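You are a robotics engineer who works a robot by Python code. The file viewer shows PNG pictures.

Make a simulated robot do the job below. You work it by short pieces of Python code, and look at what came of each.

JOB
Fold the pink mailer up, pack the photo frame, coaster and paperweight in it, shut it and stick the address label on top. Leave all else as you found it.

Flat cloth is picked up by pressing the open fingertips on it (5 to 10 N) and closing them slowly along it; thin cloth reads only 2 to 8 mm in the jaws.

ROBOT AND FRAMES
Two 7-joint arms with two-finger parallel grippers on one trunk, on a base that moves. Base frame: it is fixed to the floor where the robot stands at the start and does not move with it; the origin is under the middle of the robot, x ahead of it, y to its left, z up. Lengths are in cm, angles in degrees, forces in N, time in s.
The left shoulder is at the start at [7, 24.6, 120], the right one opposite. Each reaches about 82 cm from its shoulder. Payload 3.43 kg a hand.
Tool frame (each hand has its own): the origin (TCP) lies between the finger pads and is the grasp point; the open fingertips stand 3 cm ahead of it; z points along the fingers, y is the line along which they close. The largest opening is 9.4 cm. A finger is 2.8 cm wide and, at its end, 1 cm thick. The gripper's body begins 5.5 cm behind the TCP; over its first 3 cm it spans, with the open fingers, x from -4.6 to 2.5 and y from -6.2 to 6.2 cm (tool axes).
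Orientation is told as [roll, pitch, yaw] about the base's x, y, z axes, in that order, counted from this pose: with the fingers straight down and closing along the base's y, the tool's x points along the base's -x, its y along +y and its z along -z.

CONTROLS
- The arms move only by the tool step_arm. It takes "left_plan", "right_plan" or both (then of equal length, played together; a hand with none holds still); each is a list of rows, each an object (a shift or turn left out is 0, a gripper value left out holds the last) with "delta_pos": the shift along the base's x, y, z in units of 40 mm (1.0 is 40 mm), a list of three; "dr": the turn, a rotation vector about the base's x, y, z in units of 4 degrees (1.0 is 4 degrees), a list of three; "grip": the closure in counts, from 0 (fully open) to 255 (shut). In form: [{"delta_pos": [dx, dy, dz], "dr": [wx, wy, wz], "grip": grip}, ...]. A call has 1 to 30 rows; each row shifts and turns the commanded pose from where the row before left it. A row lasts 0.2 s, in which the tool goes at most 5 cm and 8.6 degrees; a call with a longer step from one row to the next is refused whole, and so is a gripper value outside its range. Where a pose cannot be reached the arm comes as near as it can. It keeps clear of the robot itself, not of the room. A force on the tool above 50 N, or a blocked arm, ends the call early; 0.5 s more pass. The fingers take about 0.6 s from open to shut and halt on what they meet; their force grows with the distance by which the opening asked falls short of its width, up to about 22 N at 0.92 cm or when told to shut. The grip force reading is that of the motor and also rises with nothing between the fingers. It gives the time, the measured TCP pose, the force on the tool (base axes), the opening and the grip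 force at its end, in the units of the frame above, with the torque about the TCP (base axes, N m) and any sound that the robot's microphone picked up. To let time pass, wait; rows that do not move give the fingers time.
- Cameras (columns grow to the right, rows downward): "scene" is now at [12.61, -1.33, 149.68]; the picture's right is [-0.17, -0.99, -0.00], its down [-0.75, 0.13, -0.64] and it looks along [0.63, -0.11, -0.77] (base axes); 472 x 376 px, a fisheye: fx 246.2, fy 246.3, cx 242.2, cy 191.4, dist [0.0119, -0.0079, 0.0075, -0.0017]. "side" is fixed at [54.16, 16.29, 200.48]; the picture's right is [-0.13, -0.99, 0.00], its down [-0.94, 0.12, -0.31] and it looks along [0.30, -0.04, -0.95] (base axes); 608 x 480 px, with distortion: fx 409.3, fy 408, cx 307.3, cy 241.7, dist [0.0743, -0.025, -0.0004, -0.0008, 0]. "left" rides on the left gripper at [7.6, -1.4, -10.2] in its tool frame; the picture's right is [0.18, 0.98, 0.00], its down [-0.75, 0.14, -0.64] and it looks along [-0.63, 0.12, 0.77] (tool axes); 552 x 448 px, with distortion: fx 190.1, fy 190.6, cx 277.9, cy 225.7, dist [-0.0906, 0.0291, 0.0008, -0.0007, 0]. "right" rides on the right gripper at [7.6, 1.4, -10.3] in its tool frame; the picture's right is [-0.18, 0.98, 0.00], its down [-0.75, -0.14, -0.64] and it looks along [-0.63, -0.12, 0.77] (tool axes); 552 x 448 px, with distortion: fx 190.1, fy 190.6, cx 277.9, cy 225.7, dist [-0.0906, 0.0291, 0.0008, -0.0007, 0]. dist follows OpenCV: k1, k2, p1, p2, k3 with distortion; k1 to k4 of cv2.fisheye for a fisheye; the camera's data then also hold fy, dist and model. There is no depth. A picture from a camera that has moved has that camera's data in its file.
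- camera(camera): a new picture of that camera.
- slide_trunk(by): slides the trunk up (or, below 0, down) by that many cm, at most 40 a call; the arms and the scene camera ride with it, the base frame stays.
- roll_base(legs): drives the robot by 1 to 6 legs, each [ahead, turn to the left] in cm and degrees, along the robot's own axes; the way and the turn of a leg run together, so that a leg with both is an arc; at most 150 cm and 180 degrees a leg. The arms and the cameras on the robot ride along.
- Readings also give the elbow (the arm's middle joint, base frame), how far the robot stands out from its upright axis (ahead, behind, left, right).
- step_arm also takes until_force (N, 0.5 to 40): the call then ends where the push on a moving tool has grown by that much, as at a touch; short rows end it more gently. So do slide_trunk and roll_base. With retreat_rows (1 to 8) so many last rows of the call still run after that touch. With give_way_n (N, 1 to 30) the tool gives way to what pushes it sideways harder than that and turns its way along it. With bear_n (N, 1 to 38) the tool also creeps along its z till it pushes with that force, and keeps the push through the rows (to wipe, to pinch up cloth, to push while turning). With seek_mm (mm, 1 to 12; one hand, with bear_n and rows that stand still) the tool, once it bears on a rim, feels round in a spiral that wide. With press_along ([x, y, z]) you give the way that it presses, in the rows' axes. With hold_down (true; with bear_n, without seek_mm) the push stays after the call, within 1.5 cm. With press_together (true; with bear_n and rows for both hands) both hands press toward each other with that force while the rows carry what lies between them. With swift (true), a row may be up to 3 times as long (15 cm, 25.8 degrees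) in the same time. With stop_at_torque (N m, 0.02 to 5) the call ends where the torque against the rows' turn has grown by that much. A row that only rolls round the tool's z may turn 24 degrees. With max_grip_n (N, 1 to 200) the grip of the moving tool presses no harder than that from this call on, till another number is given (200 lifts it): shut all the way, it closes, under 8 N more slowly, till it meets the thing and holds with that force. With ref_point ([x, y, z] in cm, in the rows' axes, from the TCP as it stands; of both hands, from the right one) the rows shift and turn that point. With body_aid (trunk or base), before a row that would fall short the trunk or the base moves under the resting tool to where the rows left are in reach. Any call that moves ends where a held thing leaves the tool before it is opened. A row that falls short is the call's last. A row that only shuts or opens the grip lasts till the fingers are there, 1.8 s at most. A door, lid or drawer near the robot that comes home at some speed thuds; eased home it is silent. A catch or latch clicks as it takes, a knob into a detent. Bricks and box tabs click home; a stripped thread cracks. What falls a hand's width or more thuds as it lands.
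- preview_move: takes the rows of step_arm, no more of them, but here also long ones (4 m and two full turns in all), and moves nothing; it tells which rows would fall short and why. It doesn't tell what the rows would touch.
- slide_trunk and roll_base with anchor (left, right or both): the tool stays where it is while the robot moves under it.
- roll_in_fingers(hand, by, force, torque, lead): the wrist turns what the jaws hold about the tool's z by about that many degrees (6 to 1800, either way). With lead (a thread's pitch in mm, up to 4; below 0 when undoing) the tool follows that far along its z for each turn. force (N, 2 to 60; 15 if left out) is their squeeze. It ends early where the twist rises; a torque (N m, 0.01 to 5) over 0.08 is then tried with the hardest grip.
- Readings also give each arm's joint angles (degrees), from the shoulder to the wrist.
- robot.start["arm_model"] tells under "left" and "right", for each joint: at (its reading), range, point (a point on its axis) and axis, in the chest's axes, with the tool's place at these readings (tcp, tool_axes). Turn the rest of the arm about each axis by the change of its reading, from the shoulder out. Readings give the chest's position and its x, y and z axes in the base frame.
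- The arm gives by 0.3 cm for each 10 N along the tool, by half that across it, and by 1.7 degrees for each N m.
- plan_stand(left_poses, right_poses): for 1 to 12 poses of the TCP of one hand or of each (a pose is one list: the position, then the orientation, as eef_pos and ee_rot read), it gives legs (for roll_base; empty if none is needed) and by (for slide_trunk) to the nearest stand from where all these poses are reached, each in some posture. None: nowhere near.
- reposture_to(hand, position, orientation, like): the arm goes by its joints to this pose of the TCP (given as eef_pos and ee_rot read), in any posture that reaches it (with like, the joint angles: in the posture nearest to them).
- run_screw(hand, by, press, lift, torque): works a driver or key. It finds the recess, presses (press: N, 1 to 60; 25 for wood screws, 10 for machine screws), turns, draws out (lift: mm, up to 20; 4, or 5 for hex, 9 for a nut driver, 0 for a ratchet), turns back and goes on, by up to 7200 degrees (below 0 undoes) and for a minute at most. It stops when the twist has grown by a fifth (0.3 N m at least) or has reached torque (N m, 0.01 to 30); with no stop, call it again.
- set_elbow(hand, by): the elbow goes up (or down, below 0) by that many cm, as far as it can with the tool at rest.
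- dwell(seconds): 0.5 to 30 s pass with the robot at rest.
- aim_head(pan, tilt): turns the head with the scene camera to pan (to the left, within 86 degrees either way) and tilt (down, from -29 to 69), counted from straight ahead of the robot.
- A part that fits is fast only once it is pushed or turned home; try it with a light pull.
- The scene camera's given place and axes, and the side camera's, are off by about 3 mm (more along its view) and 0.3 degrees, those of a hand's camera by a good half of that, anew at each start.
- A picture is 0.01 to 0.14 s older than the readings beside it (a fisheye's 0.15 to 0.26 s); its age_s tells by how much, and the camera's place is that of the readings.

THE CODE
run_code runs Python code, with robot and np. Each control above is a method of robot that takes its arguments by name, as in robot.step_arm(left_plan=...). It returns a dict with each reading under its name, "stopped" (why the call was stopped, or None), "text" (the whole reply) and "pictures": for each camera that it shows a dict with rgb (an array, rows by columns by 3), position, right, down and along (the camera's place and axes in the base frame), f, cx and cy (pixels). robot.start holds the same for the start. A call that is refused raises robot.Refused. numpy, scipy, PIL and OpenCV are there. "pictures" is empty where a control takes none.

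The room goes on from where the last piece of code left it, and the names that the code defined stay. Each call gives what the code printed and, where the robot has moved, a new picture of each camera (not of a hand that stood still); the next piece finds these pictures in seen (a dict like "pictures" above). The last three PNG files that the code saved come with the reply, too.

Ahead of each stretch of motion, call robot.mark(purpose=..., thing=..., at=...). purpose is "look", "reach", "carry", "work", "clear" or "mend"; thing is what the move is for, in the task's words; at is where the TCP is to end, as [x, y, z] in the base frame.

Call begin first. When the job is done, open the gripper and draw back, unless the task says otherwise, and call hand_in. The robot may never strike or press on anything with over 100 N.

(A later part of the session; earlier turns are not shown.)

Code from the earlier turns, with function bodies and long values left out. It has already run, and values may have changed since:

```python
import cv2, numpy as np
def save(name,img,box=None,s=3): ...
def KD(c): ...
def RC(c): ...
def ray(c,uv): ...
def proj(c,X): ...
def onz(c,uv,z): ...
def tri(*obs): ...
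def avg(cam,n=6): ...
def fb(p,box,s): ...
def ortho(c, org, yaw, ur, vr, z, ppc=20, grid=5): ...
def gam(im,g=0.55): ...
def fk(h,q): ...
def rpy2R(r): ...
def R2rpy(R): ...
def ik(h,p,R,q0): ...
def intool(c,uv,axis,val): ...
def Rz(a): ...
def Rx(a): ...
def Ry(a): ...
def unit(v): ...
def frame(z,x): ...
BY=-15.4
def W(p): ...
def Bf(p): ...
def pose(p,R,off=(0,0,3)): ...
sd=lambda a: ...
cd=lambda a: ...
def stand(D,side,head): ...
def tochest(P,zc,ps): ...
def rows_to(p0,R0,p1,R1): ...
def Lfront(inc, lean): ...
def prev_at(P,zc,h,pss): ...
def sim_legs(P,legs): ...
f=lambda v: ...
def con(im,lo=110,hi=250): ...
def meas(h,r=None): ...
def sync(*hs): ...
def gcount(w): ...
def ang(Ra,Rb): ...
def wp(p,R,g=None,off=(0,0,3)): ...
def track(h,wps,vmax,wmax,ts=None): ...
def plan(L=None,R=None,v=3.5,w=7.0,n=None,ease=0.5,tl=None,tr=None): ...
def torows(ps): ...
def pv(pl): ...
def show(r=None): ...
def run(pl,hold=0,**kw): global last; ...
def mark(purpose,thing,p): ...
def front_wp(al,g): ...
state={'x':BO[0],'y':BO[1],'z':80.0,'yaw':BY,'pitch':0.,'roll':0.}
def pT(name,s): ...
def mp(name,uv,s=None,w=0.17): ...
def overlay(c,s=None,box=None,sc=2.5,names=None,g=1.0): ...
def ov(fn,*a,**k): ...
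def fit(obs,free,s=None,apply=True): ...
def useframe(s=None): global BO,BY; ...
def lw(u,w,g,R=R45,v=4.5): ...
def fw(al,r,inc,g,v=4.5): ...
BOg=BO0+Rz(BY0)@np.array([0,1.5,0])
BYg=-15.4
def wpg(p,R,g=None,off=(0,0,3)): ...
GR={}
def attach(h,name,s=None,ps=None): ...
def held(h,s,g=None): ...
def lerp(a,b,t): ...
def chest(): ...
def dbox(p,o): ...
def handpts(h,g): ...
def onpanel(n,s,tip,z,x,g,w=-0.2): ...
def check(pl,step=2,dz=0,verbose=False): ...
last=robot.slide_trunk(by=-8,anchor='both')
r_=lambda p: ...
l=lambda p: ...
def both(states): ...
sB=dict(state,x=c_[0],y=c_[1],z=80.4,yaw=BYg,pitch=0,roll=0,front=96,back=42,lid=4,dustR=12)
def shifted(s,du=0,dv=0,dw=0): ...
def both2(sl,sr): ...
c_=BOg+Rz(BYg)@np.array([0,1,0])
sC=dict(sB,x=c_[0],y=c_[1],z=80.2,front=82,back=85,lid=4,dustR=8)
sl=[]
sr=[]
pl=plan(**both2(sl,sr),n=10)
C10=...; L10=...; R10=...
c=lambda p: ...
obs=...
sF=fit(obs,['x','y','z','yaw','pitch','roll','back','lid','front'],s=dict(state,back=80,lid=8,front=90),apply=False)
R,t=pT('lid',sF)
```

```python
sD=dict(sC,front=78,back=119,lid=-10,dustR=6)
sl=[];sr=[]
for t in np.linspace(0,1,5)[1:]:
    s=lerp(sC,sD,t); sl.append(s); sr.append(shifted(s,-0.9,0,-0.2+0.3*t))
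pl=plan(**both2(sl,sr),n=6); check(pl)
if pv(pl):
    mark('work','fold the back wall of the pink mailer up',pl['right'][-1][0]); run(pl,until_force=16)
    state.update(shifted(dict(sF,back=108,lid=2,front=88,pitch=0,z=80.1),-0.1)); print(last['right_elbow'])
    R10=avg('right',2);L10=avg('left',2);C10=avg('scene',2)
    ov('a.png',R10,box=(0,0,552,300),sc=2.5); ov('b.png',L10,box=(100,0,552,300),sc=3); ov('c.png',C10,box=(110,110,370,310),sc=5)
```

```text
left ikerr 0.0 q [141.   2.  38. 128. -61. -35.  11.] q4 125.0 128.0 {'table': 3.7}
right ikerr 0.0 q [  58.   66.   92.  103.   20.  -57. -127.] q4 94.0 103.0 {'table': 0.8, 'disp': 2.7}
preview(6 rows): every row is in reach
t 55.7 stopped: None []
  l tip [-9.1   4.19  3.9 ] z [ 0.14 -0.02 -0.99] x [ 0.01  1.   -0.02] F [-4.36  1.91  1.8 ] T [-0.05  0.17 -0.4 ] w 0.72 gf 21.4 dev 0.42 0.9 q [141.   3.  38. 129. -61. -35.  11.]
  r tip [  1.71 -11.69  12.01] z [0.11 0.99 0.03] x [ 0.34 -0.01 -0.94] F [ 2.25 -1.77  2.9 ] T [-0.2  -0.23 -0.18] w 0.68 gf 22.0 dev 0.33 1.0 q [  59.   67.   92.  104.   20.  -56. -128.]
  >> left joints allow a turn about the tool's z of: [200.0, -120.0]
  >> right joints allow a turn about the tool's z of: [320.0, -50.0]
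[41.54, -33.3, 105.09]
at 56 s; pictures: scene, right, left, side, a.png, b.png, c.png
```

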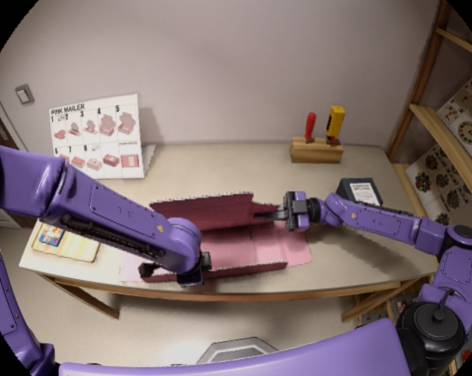

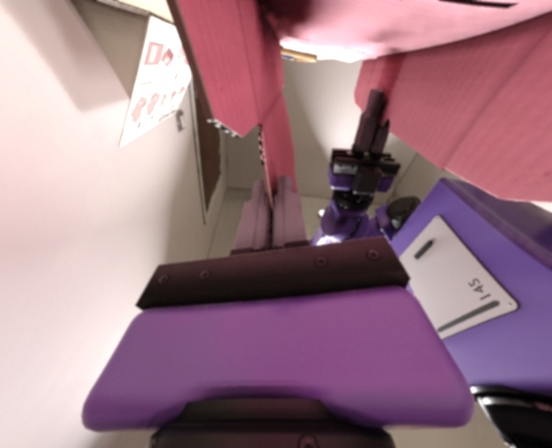

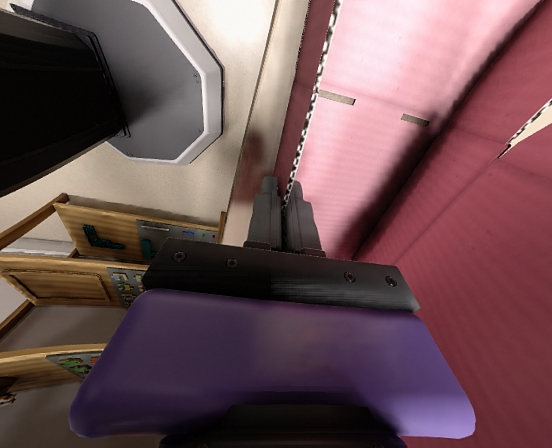

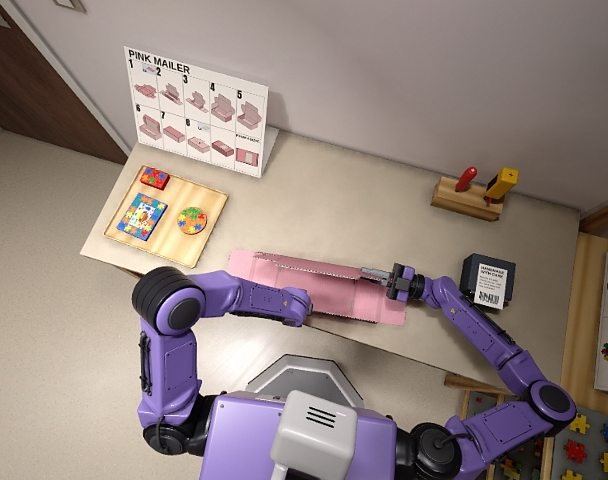

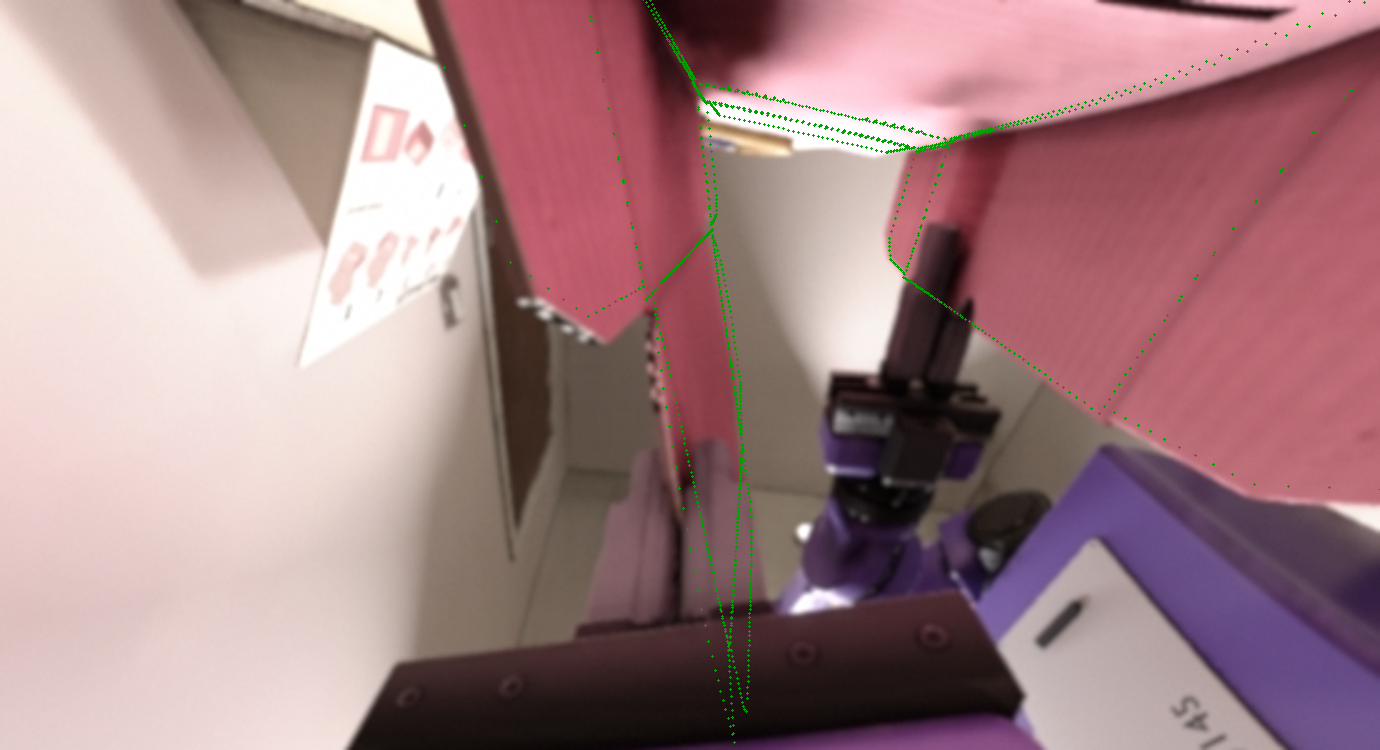

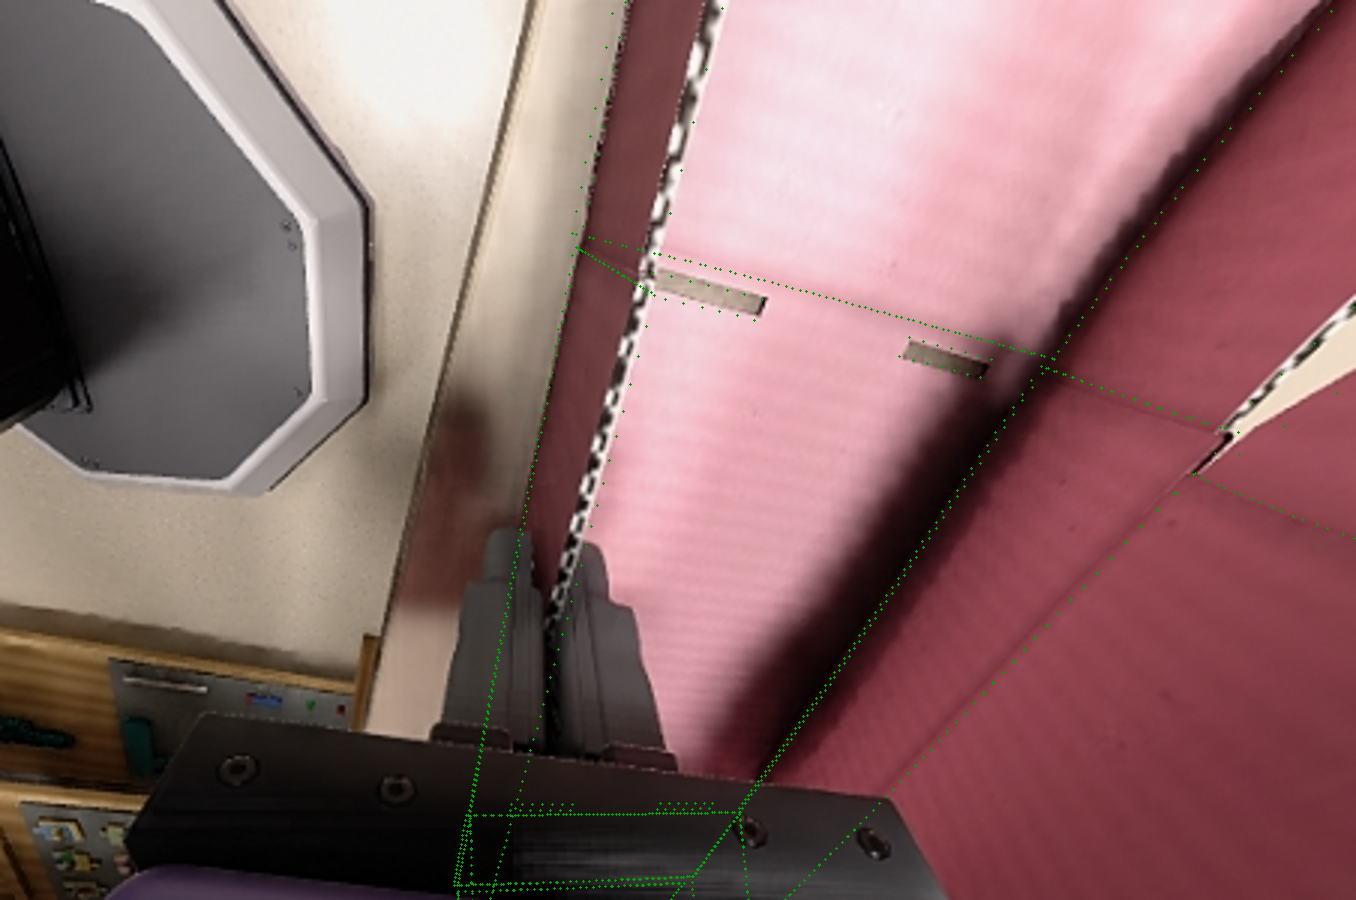

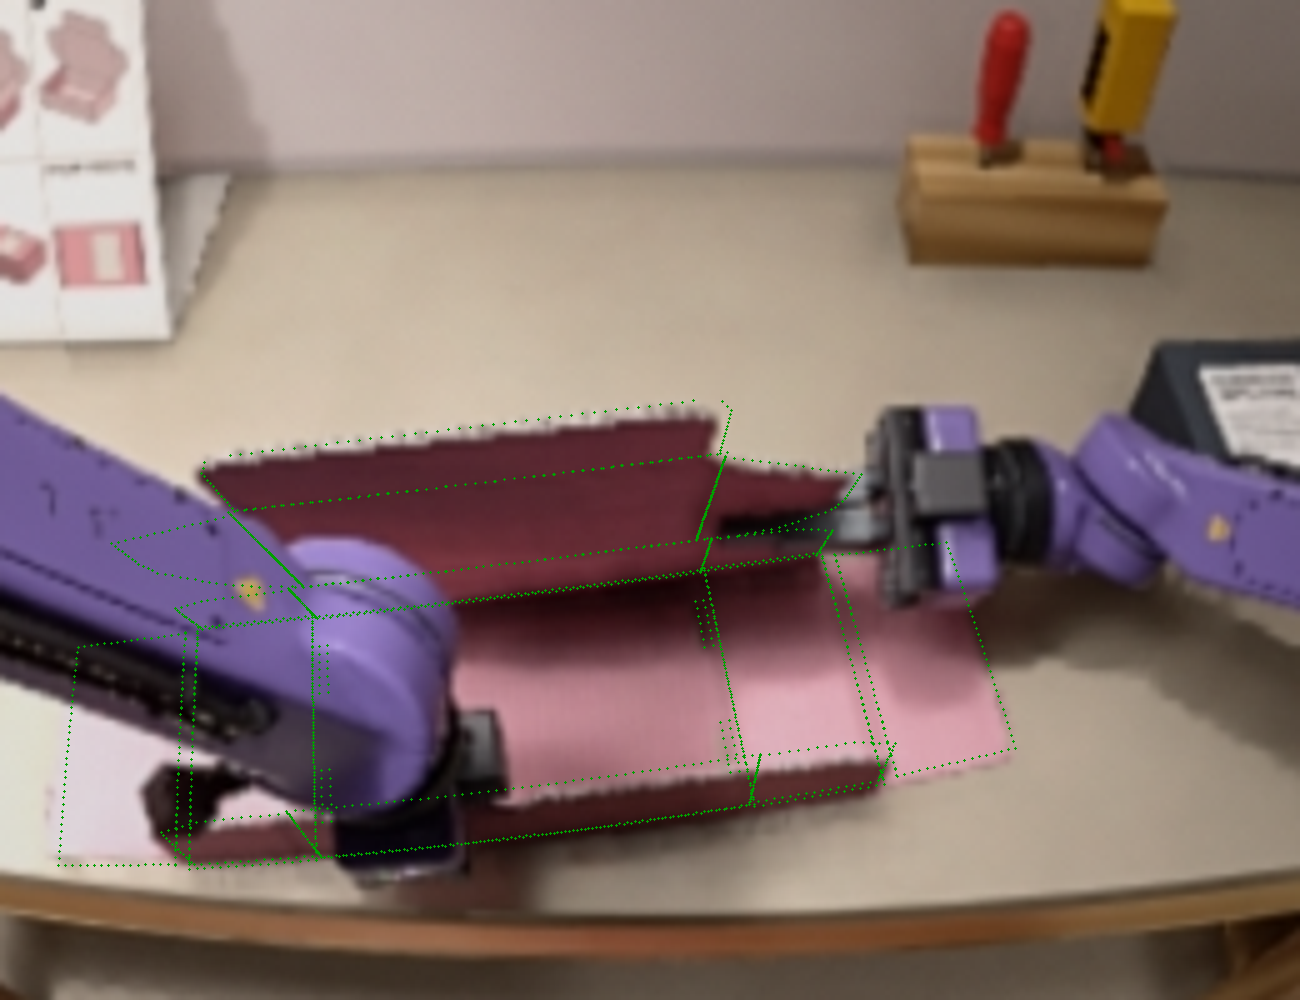

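```python
sE=dict(sC,front=86,back=86,lid=0,dustR=3,z=80.15)
sl=[];sr=[]
for t in np.linspace(0,1,5)[1:]:
    s=lerp(sD,sE,t); sl.append(s); sr.append(shifted(s,-0.9+0.5*t,0,0.1))
b=both2(sl,sr); b['R']=[w[:2]+(g,) for w,g in zip(b['R'],(0,1.5,4.5,7.5))]
pl=plan(**b,n=6); check(pl)
if pv(pl):
    mark('clear','back wall of the pink mailer',pl['right'][-1][0]); run(pl,hold=3)
    state.update(shifted(dict(sE,dustR=0,front=90),-0.4)); print(last['right_elbow'])
    R10=avg('right',2);L10=avg('left',2);C10=avg('scene',2)
    ov('a.png',R10,box=(0,0,552,300),sc=2.5); ov('b.png',L10,box=(100,0,552,300),sc=3); ov('c.png',C10,box=(110,110,370,310),sc=5)
```

```text
left ikerr 0.0 q [134.  10.  41. 122. -49. -46.  -0.] q4 122.0 128.0 {'table': 3.7}
right ikerr 0.0 q [ 69.  56.  87.  87.  21. -66. -94.] q4 87.0 103.0 {'table': 0.8, 'disp': 2.7}
preview(6 rows): every row is in reach
t 57.6 stopped: None []
  l tip [-8.42  4.12  4.11] z [ 0.01 -0.01 -1.  ] x [ 0.    1.   -0.01] F [-1.81 -0.6   0.6 ] T [ 0.05 -0.09 -0.09] w 0.7 gf 22.3 dev 0.34 0.4 q [134.  10.  41. 123. -48. -46.   0.]
  r tip [  8.31 -11.73  13.  ] z [ 0.05  1.   -0.  ] x [-0.07  0.   -1.  ] F [ 0.41  0.01 -0.2 ] T [-0.02 -0.01  0.04] w 7.55 gf 0.1 dev 0.31 0.1 q [ 70.  57.  87.  88.  22. -65. -94.]
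  >> left joints allow a turn about the tool's z of: [200.0, -140.0]
  >> right joints allow a turn about the tool's z of: [280.0, -110.0]
[47.35, -31.62, 105.3]
at 58 s; pictures: scene, right, left, side, a.png, b.png, c.png
```

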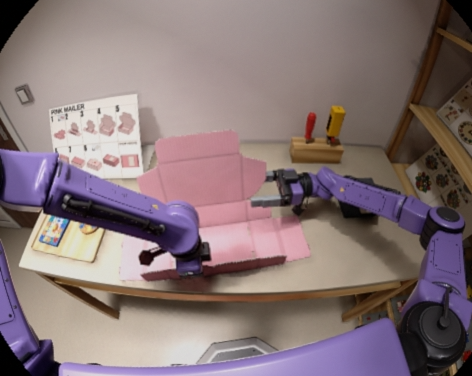

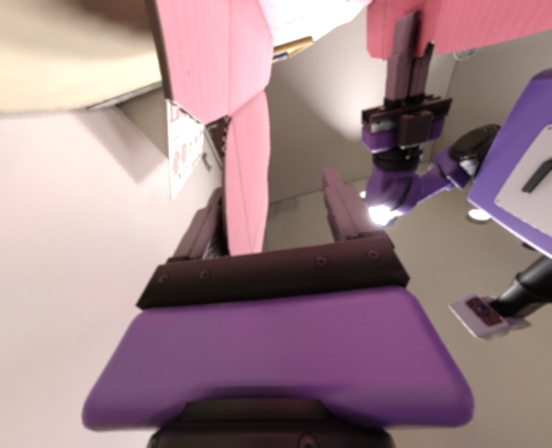

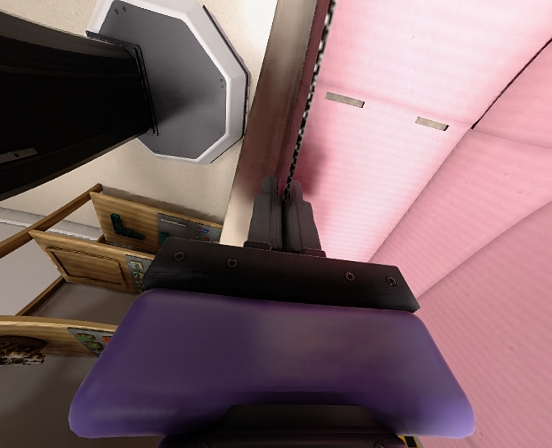

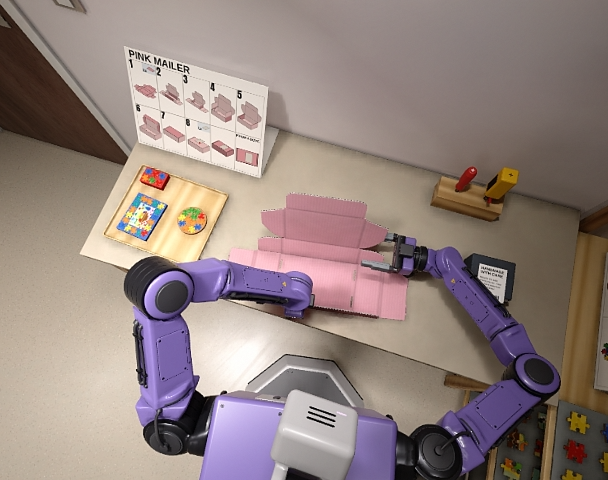

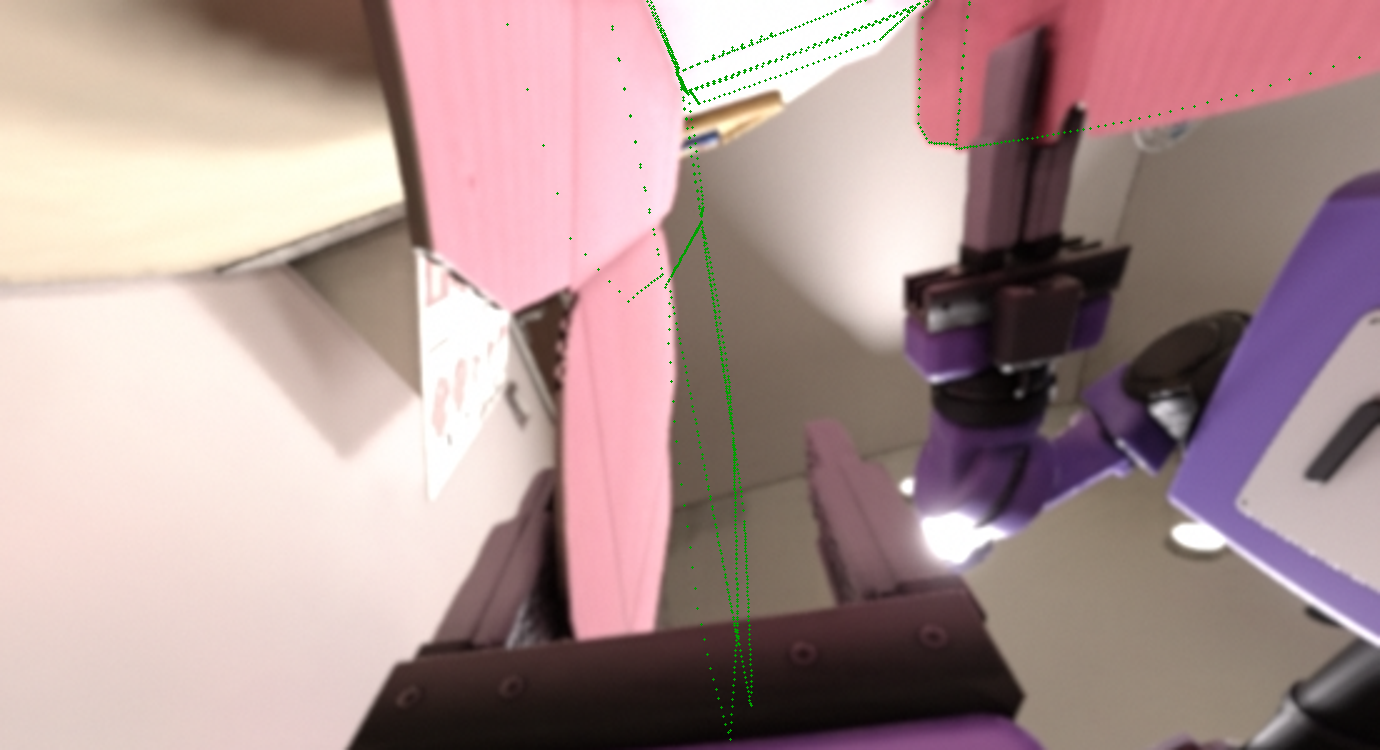

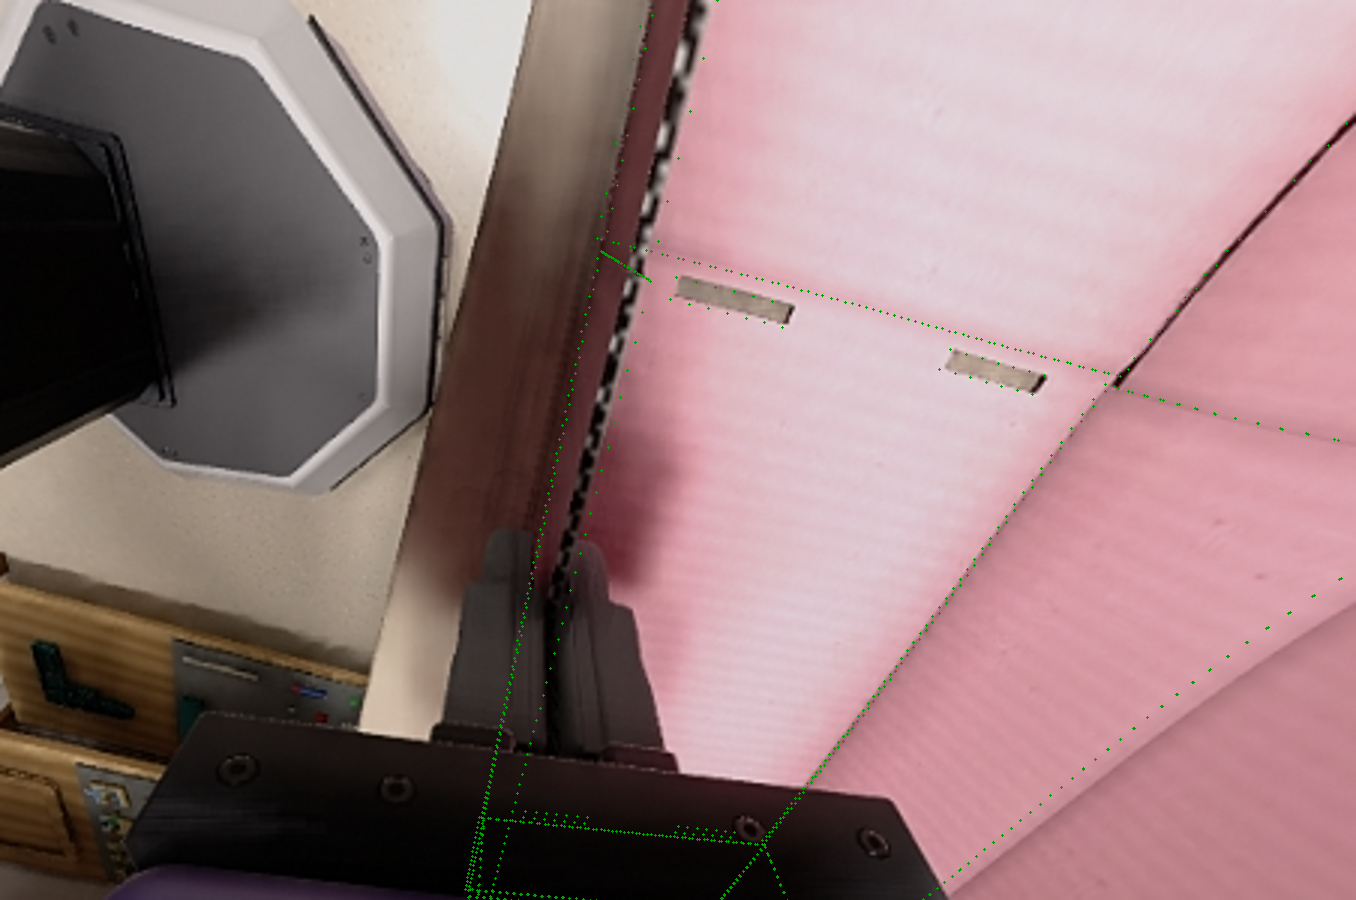

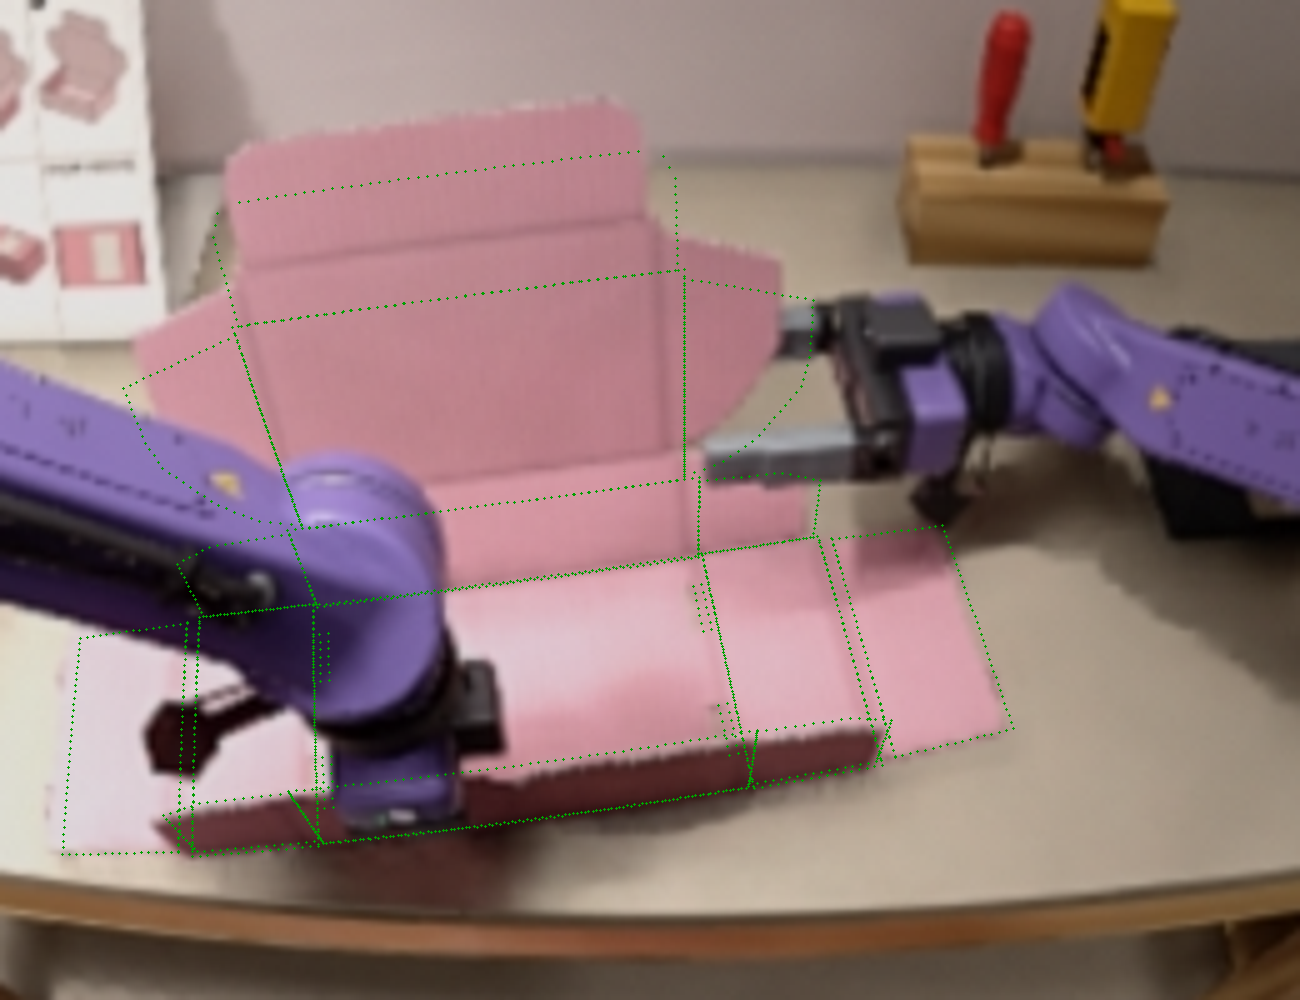

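```python
obs=[(R10,'beR',(13.1,-18.5),r_((432,252))),(R10,'beR',(14.25,-16.2),r_((512,313))),(R10,'back',(14.7,-11.2),r_((574,288))),(R10,'lid',(14.85,10.8),r_((660,226))),(R10,'front',(-14.7,11.45),r_((957,149))),
 (L10,'base',(3.95,11.2),l((996,371))),(L10,'base',(7.6,11.5),l((1115,385))),(L10,'base',(-3.95,11.2),l((736,299))),(L10,'front',(-14.7,11.45),l((634,290))),
 (C10,'inR',(-7.05,-26.7),c((1008,735))),(C10,'dustR',(26.9,-17),c((778,262))),(C10,'lid',(29.75,10.4),c((242,272))),(C10,'lid',(29.75,-10.4),c((650,220)))]
state.update(back=70,z=80.1)
fit(obs,['x','y','yaw','back','lid','front']); useframe()
sync('right')
R,t=pT('lid',state); print('R tip on lid',R.T@(meas('right')[0]+3*meas('right')[1][:,2]-t))
a=held('right',shifted(dict(sE,back=76),-0.4),9.2)
pl=plan(R=[a],n=4)
mark('look','back wall of the pink mailer',a[0]); run(pl,hold=2)
R10=avg('right',2);C10=avg('scene',2)
ov('a.png',R10,box=(0,0,552,300),sc=2.5); ov('c.png',C10,box=(110,110,370,310),sc=5)
```

```text
{'x': np.float64(79.55), 'y': np.float64(9.62), 'yaw': np.float64(-15.19), 'back': np.float64(70.69), 'lid': np.float64(5.92), 'front': np.float64(87.47)} res [1.3 1.2 3.7 3.2 1.9 0.6 0.5 0.7 1.7 2.4 3.3 1.1 2.8]
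R tip on lid [ 20.27 -11.68   2.91]
t 58.9 stopped: None []
  l tip [-8.21  4.25  4.12] z [ 0.01 -0.01 -1.  ] x [ 0.01  1.   -0.01] F [-0.38  0.62 -0.1 ] T [ 0.06 -0.09 -0.07] w 0.7 gf 22.1 dev 0.34 0.5 q [134.   9.  41. 123. -48. -46.   0.]
  r tip [ 10.66 -11.35  12.34] z [ 0.06  1.   -0.01] x [-0.24  0.01 -0.97] F [-0.36 -0.2   0.  ] T [0.01 0.03 0.05] w 9.25 gf 1.0 dev 0.15 0.3 q [ 71.  52.  85.  81.  24. -68. -83.]
  >> right joints allow a turn about the tool's z of: [270.0, -120.0]
at 59 s; pictures: scene, right, side, a.png, c.png
```

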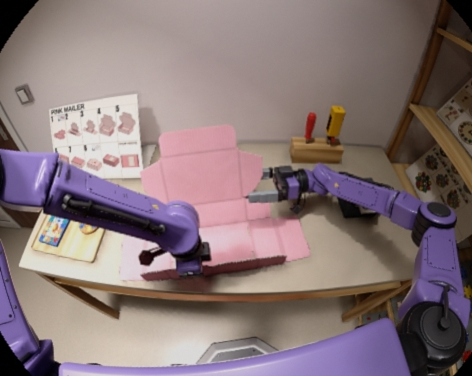

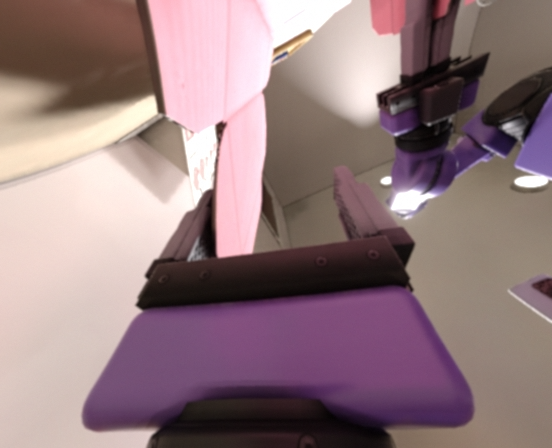

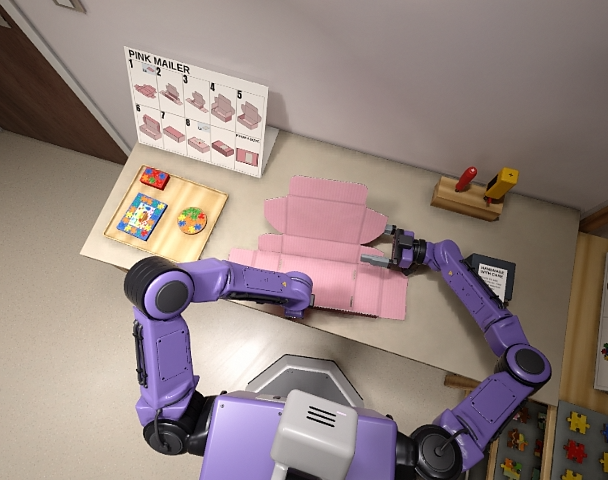

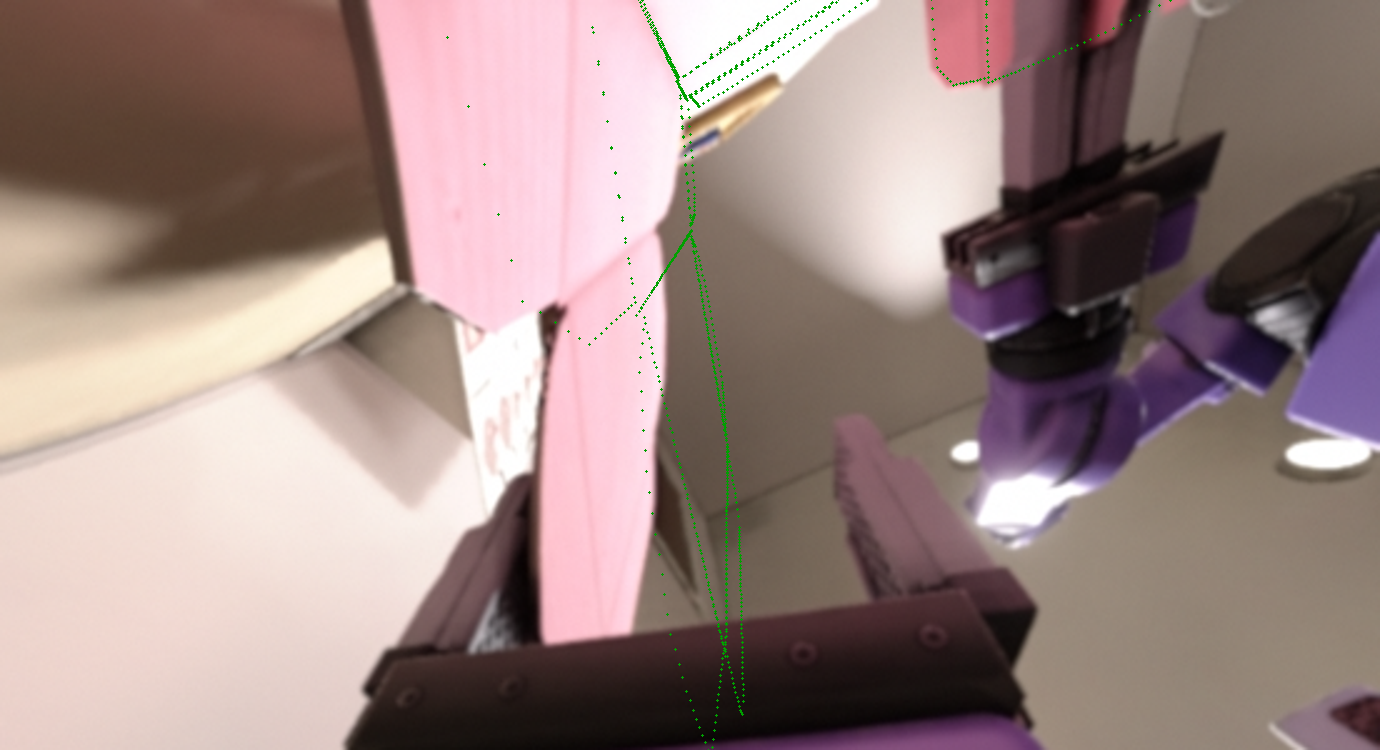

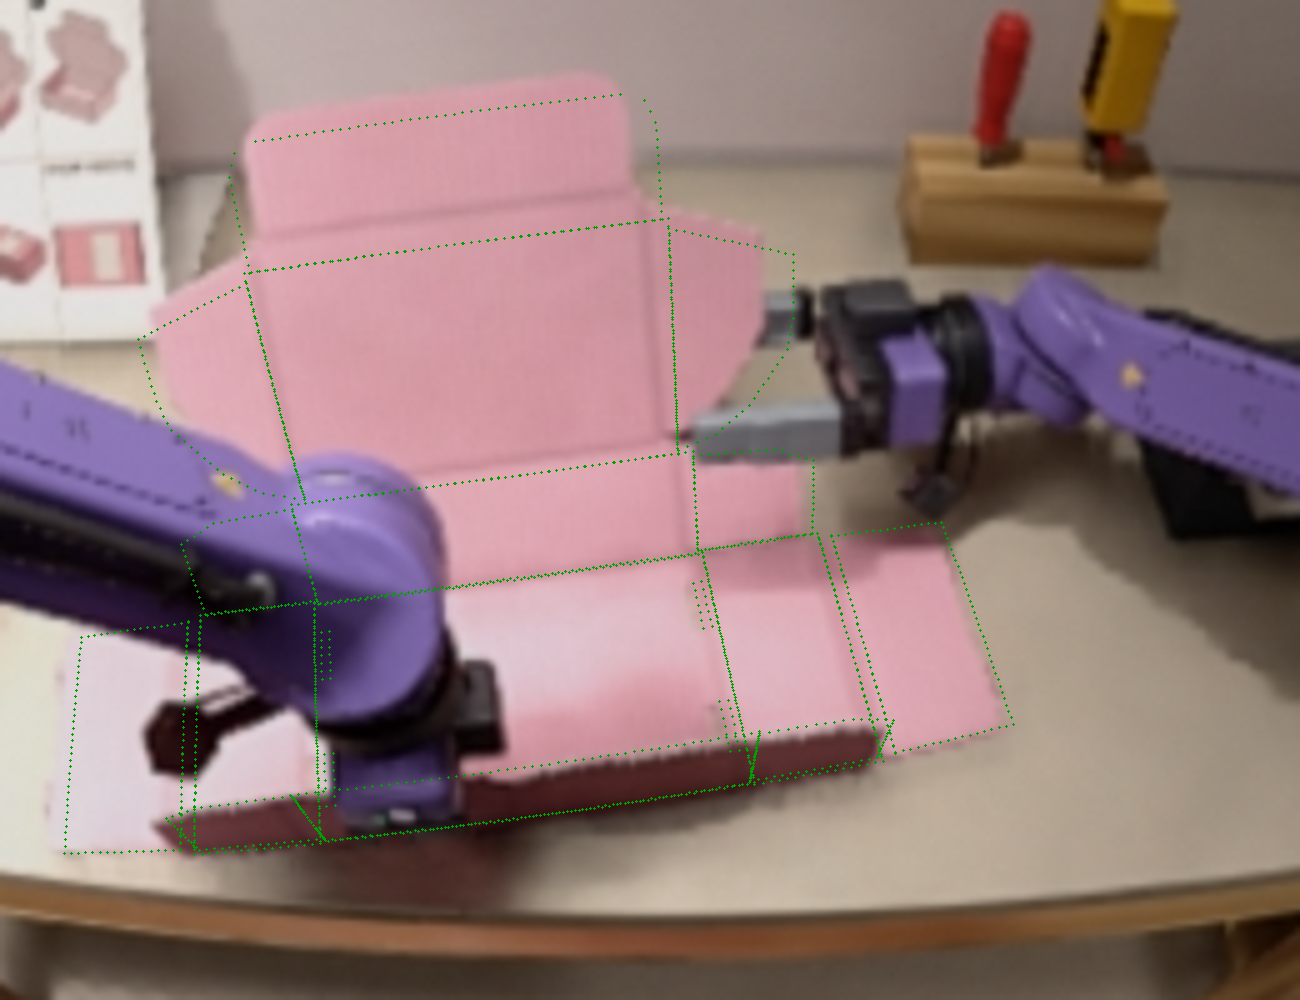

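```python
ws=[held('right',shifted(dict(sE,back=b,dustR=d),-0.4),9.4) for b,d in ((66,6),(56,10))]
pl=plan(R=ws,n=5); check(pl)
mark('look','back wall of the pink mailer',ws[-1][0]); run(pl,hold=3)
R10=avg('right',2);C10=avg('scene',2)
state.update(back=45,lid=3)
ov('a.png',R10,box=(0,0,552,300),sc=2.5); ov('c.png',C10,box=(110,110,370,310),sc=5)
```

```text
right ikerr 0.0 q [ 75.  48.  79.  75.  24. -62. -65.] q4 75.0 81.0 {'table': 2.6, 'disp': 3.5}
t 60.6 stopped: None []
  l tip [-8.22  4.24  4.13] z [ 0.01 -0.01 -1.  ] x [ 0.    1.   -0.01] F [-0.28 -0.49  0.3 ] T [ 0.03 -0.07 -0.04] w 0.7 gf 22.1 dev 0.35 0.6 q [134.  10.  41. 123. -48. -46.   0.]
  r tip [ 14.41 -11.5   10.73] z [ 0.14  0.99 -0.09] x [-0.56  0.01 -0.83] F [-0.45  0.5   0.1 ] T [-0.02  0.    0.01] w 9.24 gf 0.1 dev 0.20 0.5 q [ 75.  49.  81.  76.  23. -62. -64.]
  >> right joints allow a turn about the tool's z of: [250.0, -140.0]
at 61 s; pictures: scene, right, side, a.png, c.png
```

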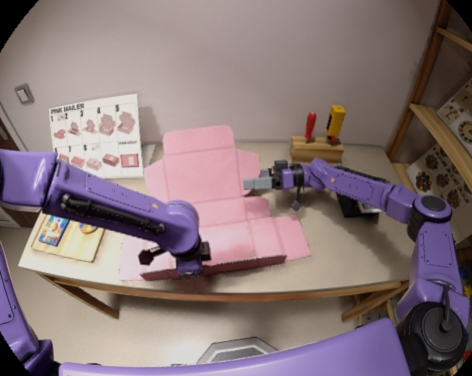

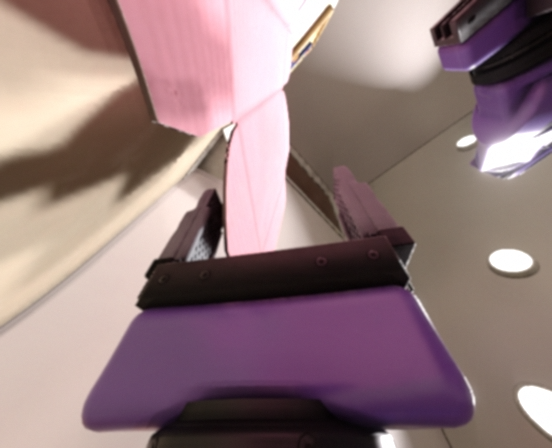

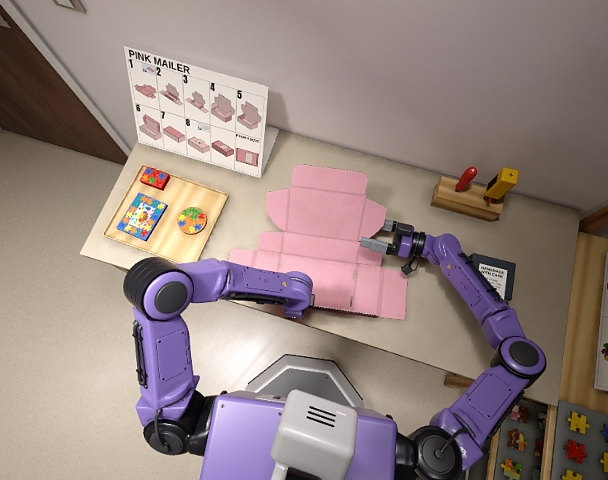

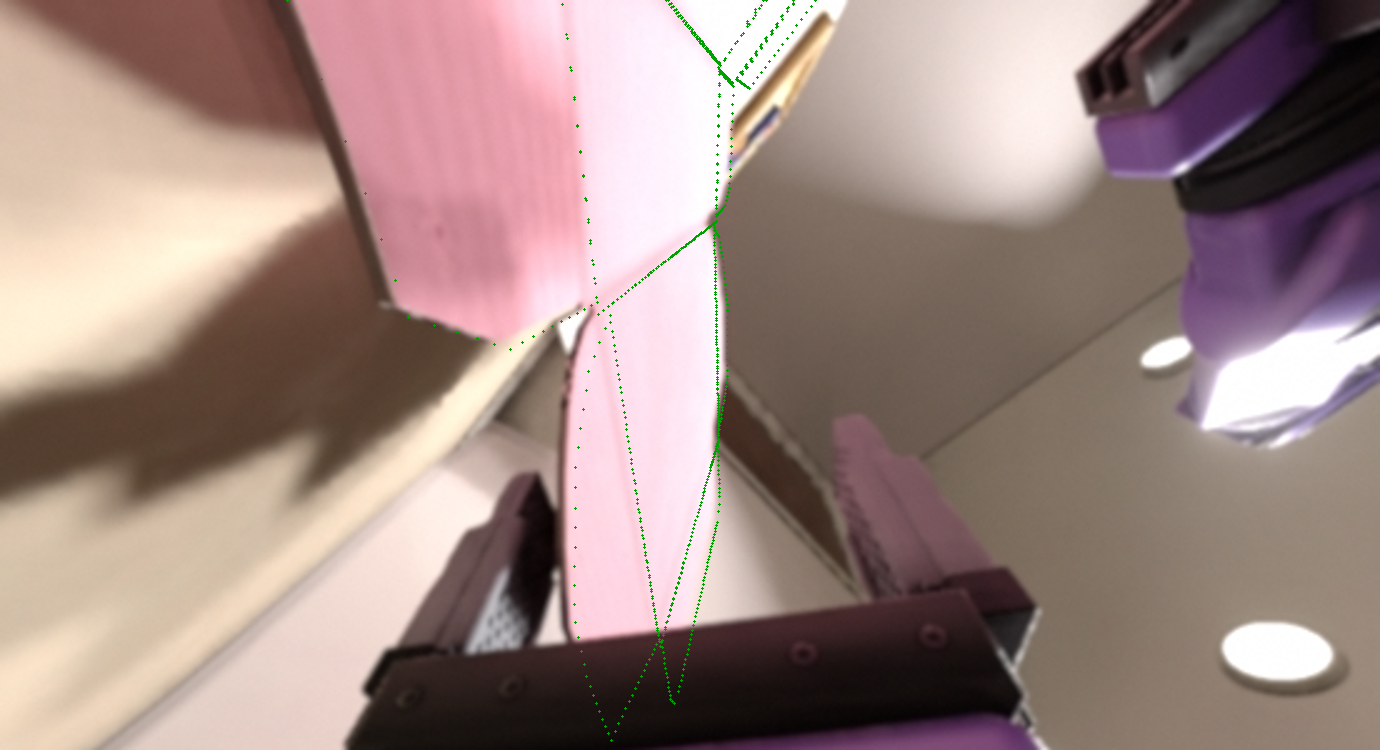

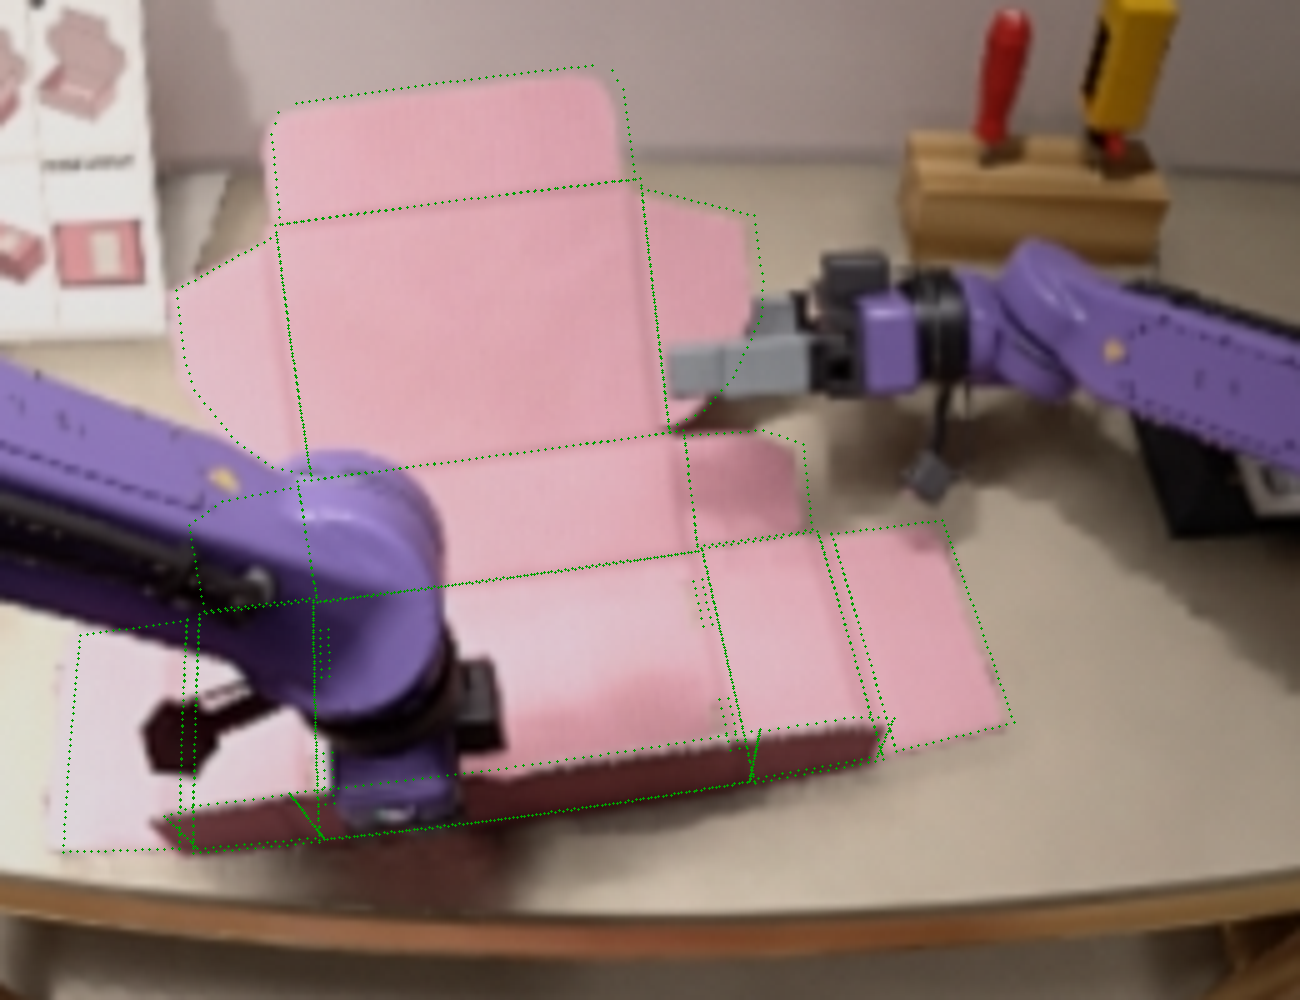

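```python
state.update(back=43,lid=3,z=80.1); sync(); attach('left','front'); print(GR['left'][1])
Lw=[held('left',dict(state,front=a,z=80.2)) for a in np.linspace(87.5,142,7)[1:]]
RP=frame((0.25,0.25,-1),(-1,0,0))
p0=meas('right')
Rw=[(p0[0]+Rz(BY)@np.array([-1,-8,1.5]),Rz(BY)@frame((0.1,1,-0.25),(-0.75,0,-0.66)),6),wp((4,-18,12),frame((0.1,0.8,-1),(-1,0,0)),2),wp((-4.2,-9,8),RP,0,(-1.4,0,3))]
pl=plan(Lw,Rw); check(pl)
if pv(pl):
    mark('work','crease the front wall of the pink mailer',Lw[-1][0]); run(pl,stop_at_torque=0.38)
    state['front']=139
    L11=avg('left',2);R11=avg('right',2);C11=avg('scene',2)
    ov('a.png',R11,box=(0,0,552,300),sc=2.5); ov('b.png',L11,box=(100,0,552,300),sc=3); ov('c.png',C11,box=(110,110,370,310),sc=5)
```

```text
[-14.51   4.27  -0.28]
left ikerr 0.0 q [  97.    4.   46.   62.   19. -121.  -11.] q4 62.0 123.0 {'table': 2.3}
right ikerr 0.0 q [152.  10.  27. 135. -64. -15.  88.] q4 75.0 135.0 {'table': 3.7, 'disp': 1.7}
preview(15 rows): every row is in reach
t 64.4 stopped: None []
  l tip [-4.68  4.43  2.94] z [-0.81 -0.01 -0.59] x [-0.01  1.   -0.01] F [ 0.28 -0.65  2.9 ] T [ 0.1  -0.3   0.03] w 0.71 gf 22.1 dev 0.25 0.6 q [  97.    4.   45.   62.   18. -120.  -13.]
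  r tip [-5.81 -8.7   7.58] z [ 0.23  0.23 -0.95] x [-0.97  0.05 -0.23] F [-0.1   0.39 -0.2 ] T [ 0.01  0.   -0.03] w 0.02 gf 17.6 dev 0.36 0.5 q [148.  16.  31. 135. -73. -23.  99.]
  >> left joints allow a turn about the tool's z of: [210.0, -210.0]
  >> right joints allow a turn about the tool's z of: [210.0, -280.0]
at 64 s; pictures: scene, right, left, side, a.png, b.png, c.png
```

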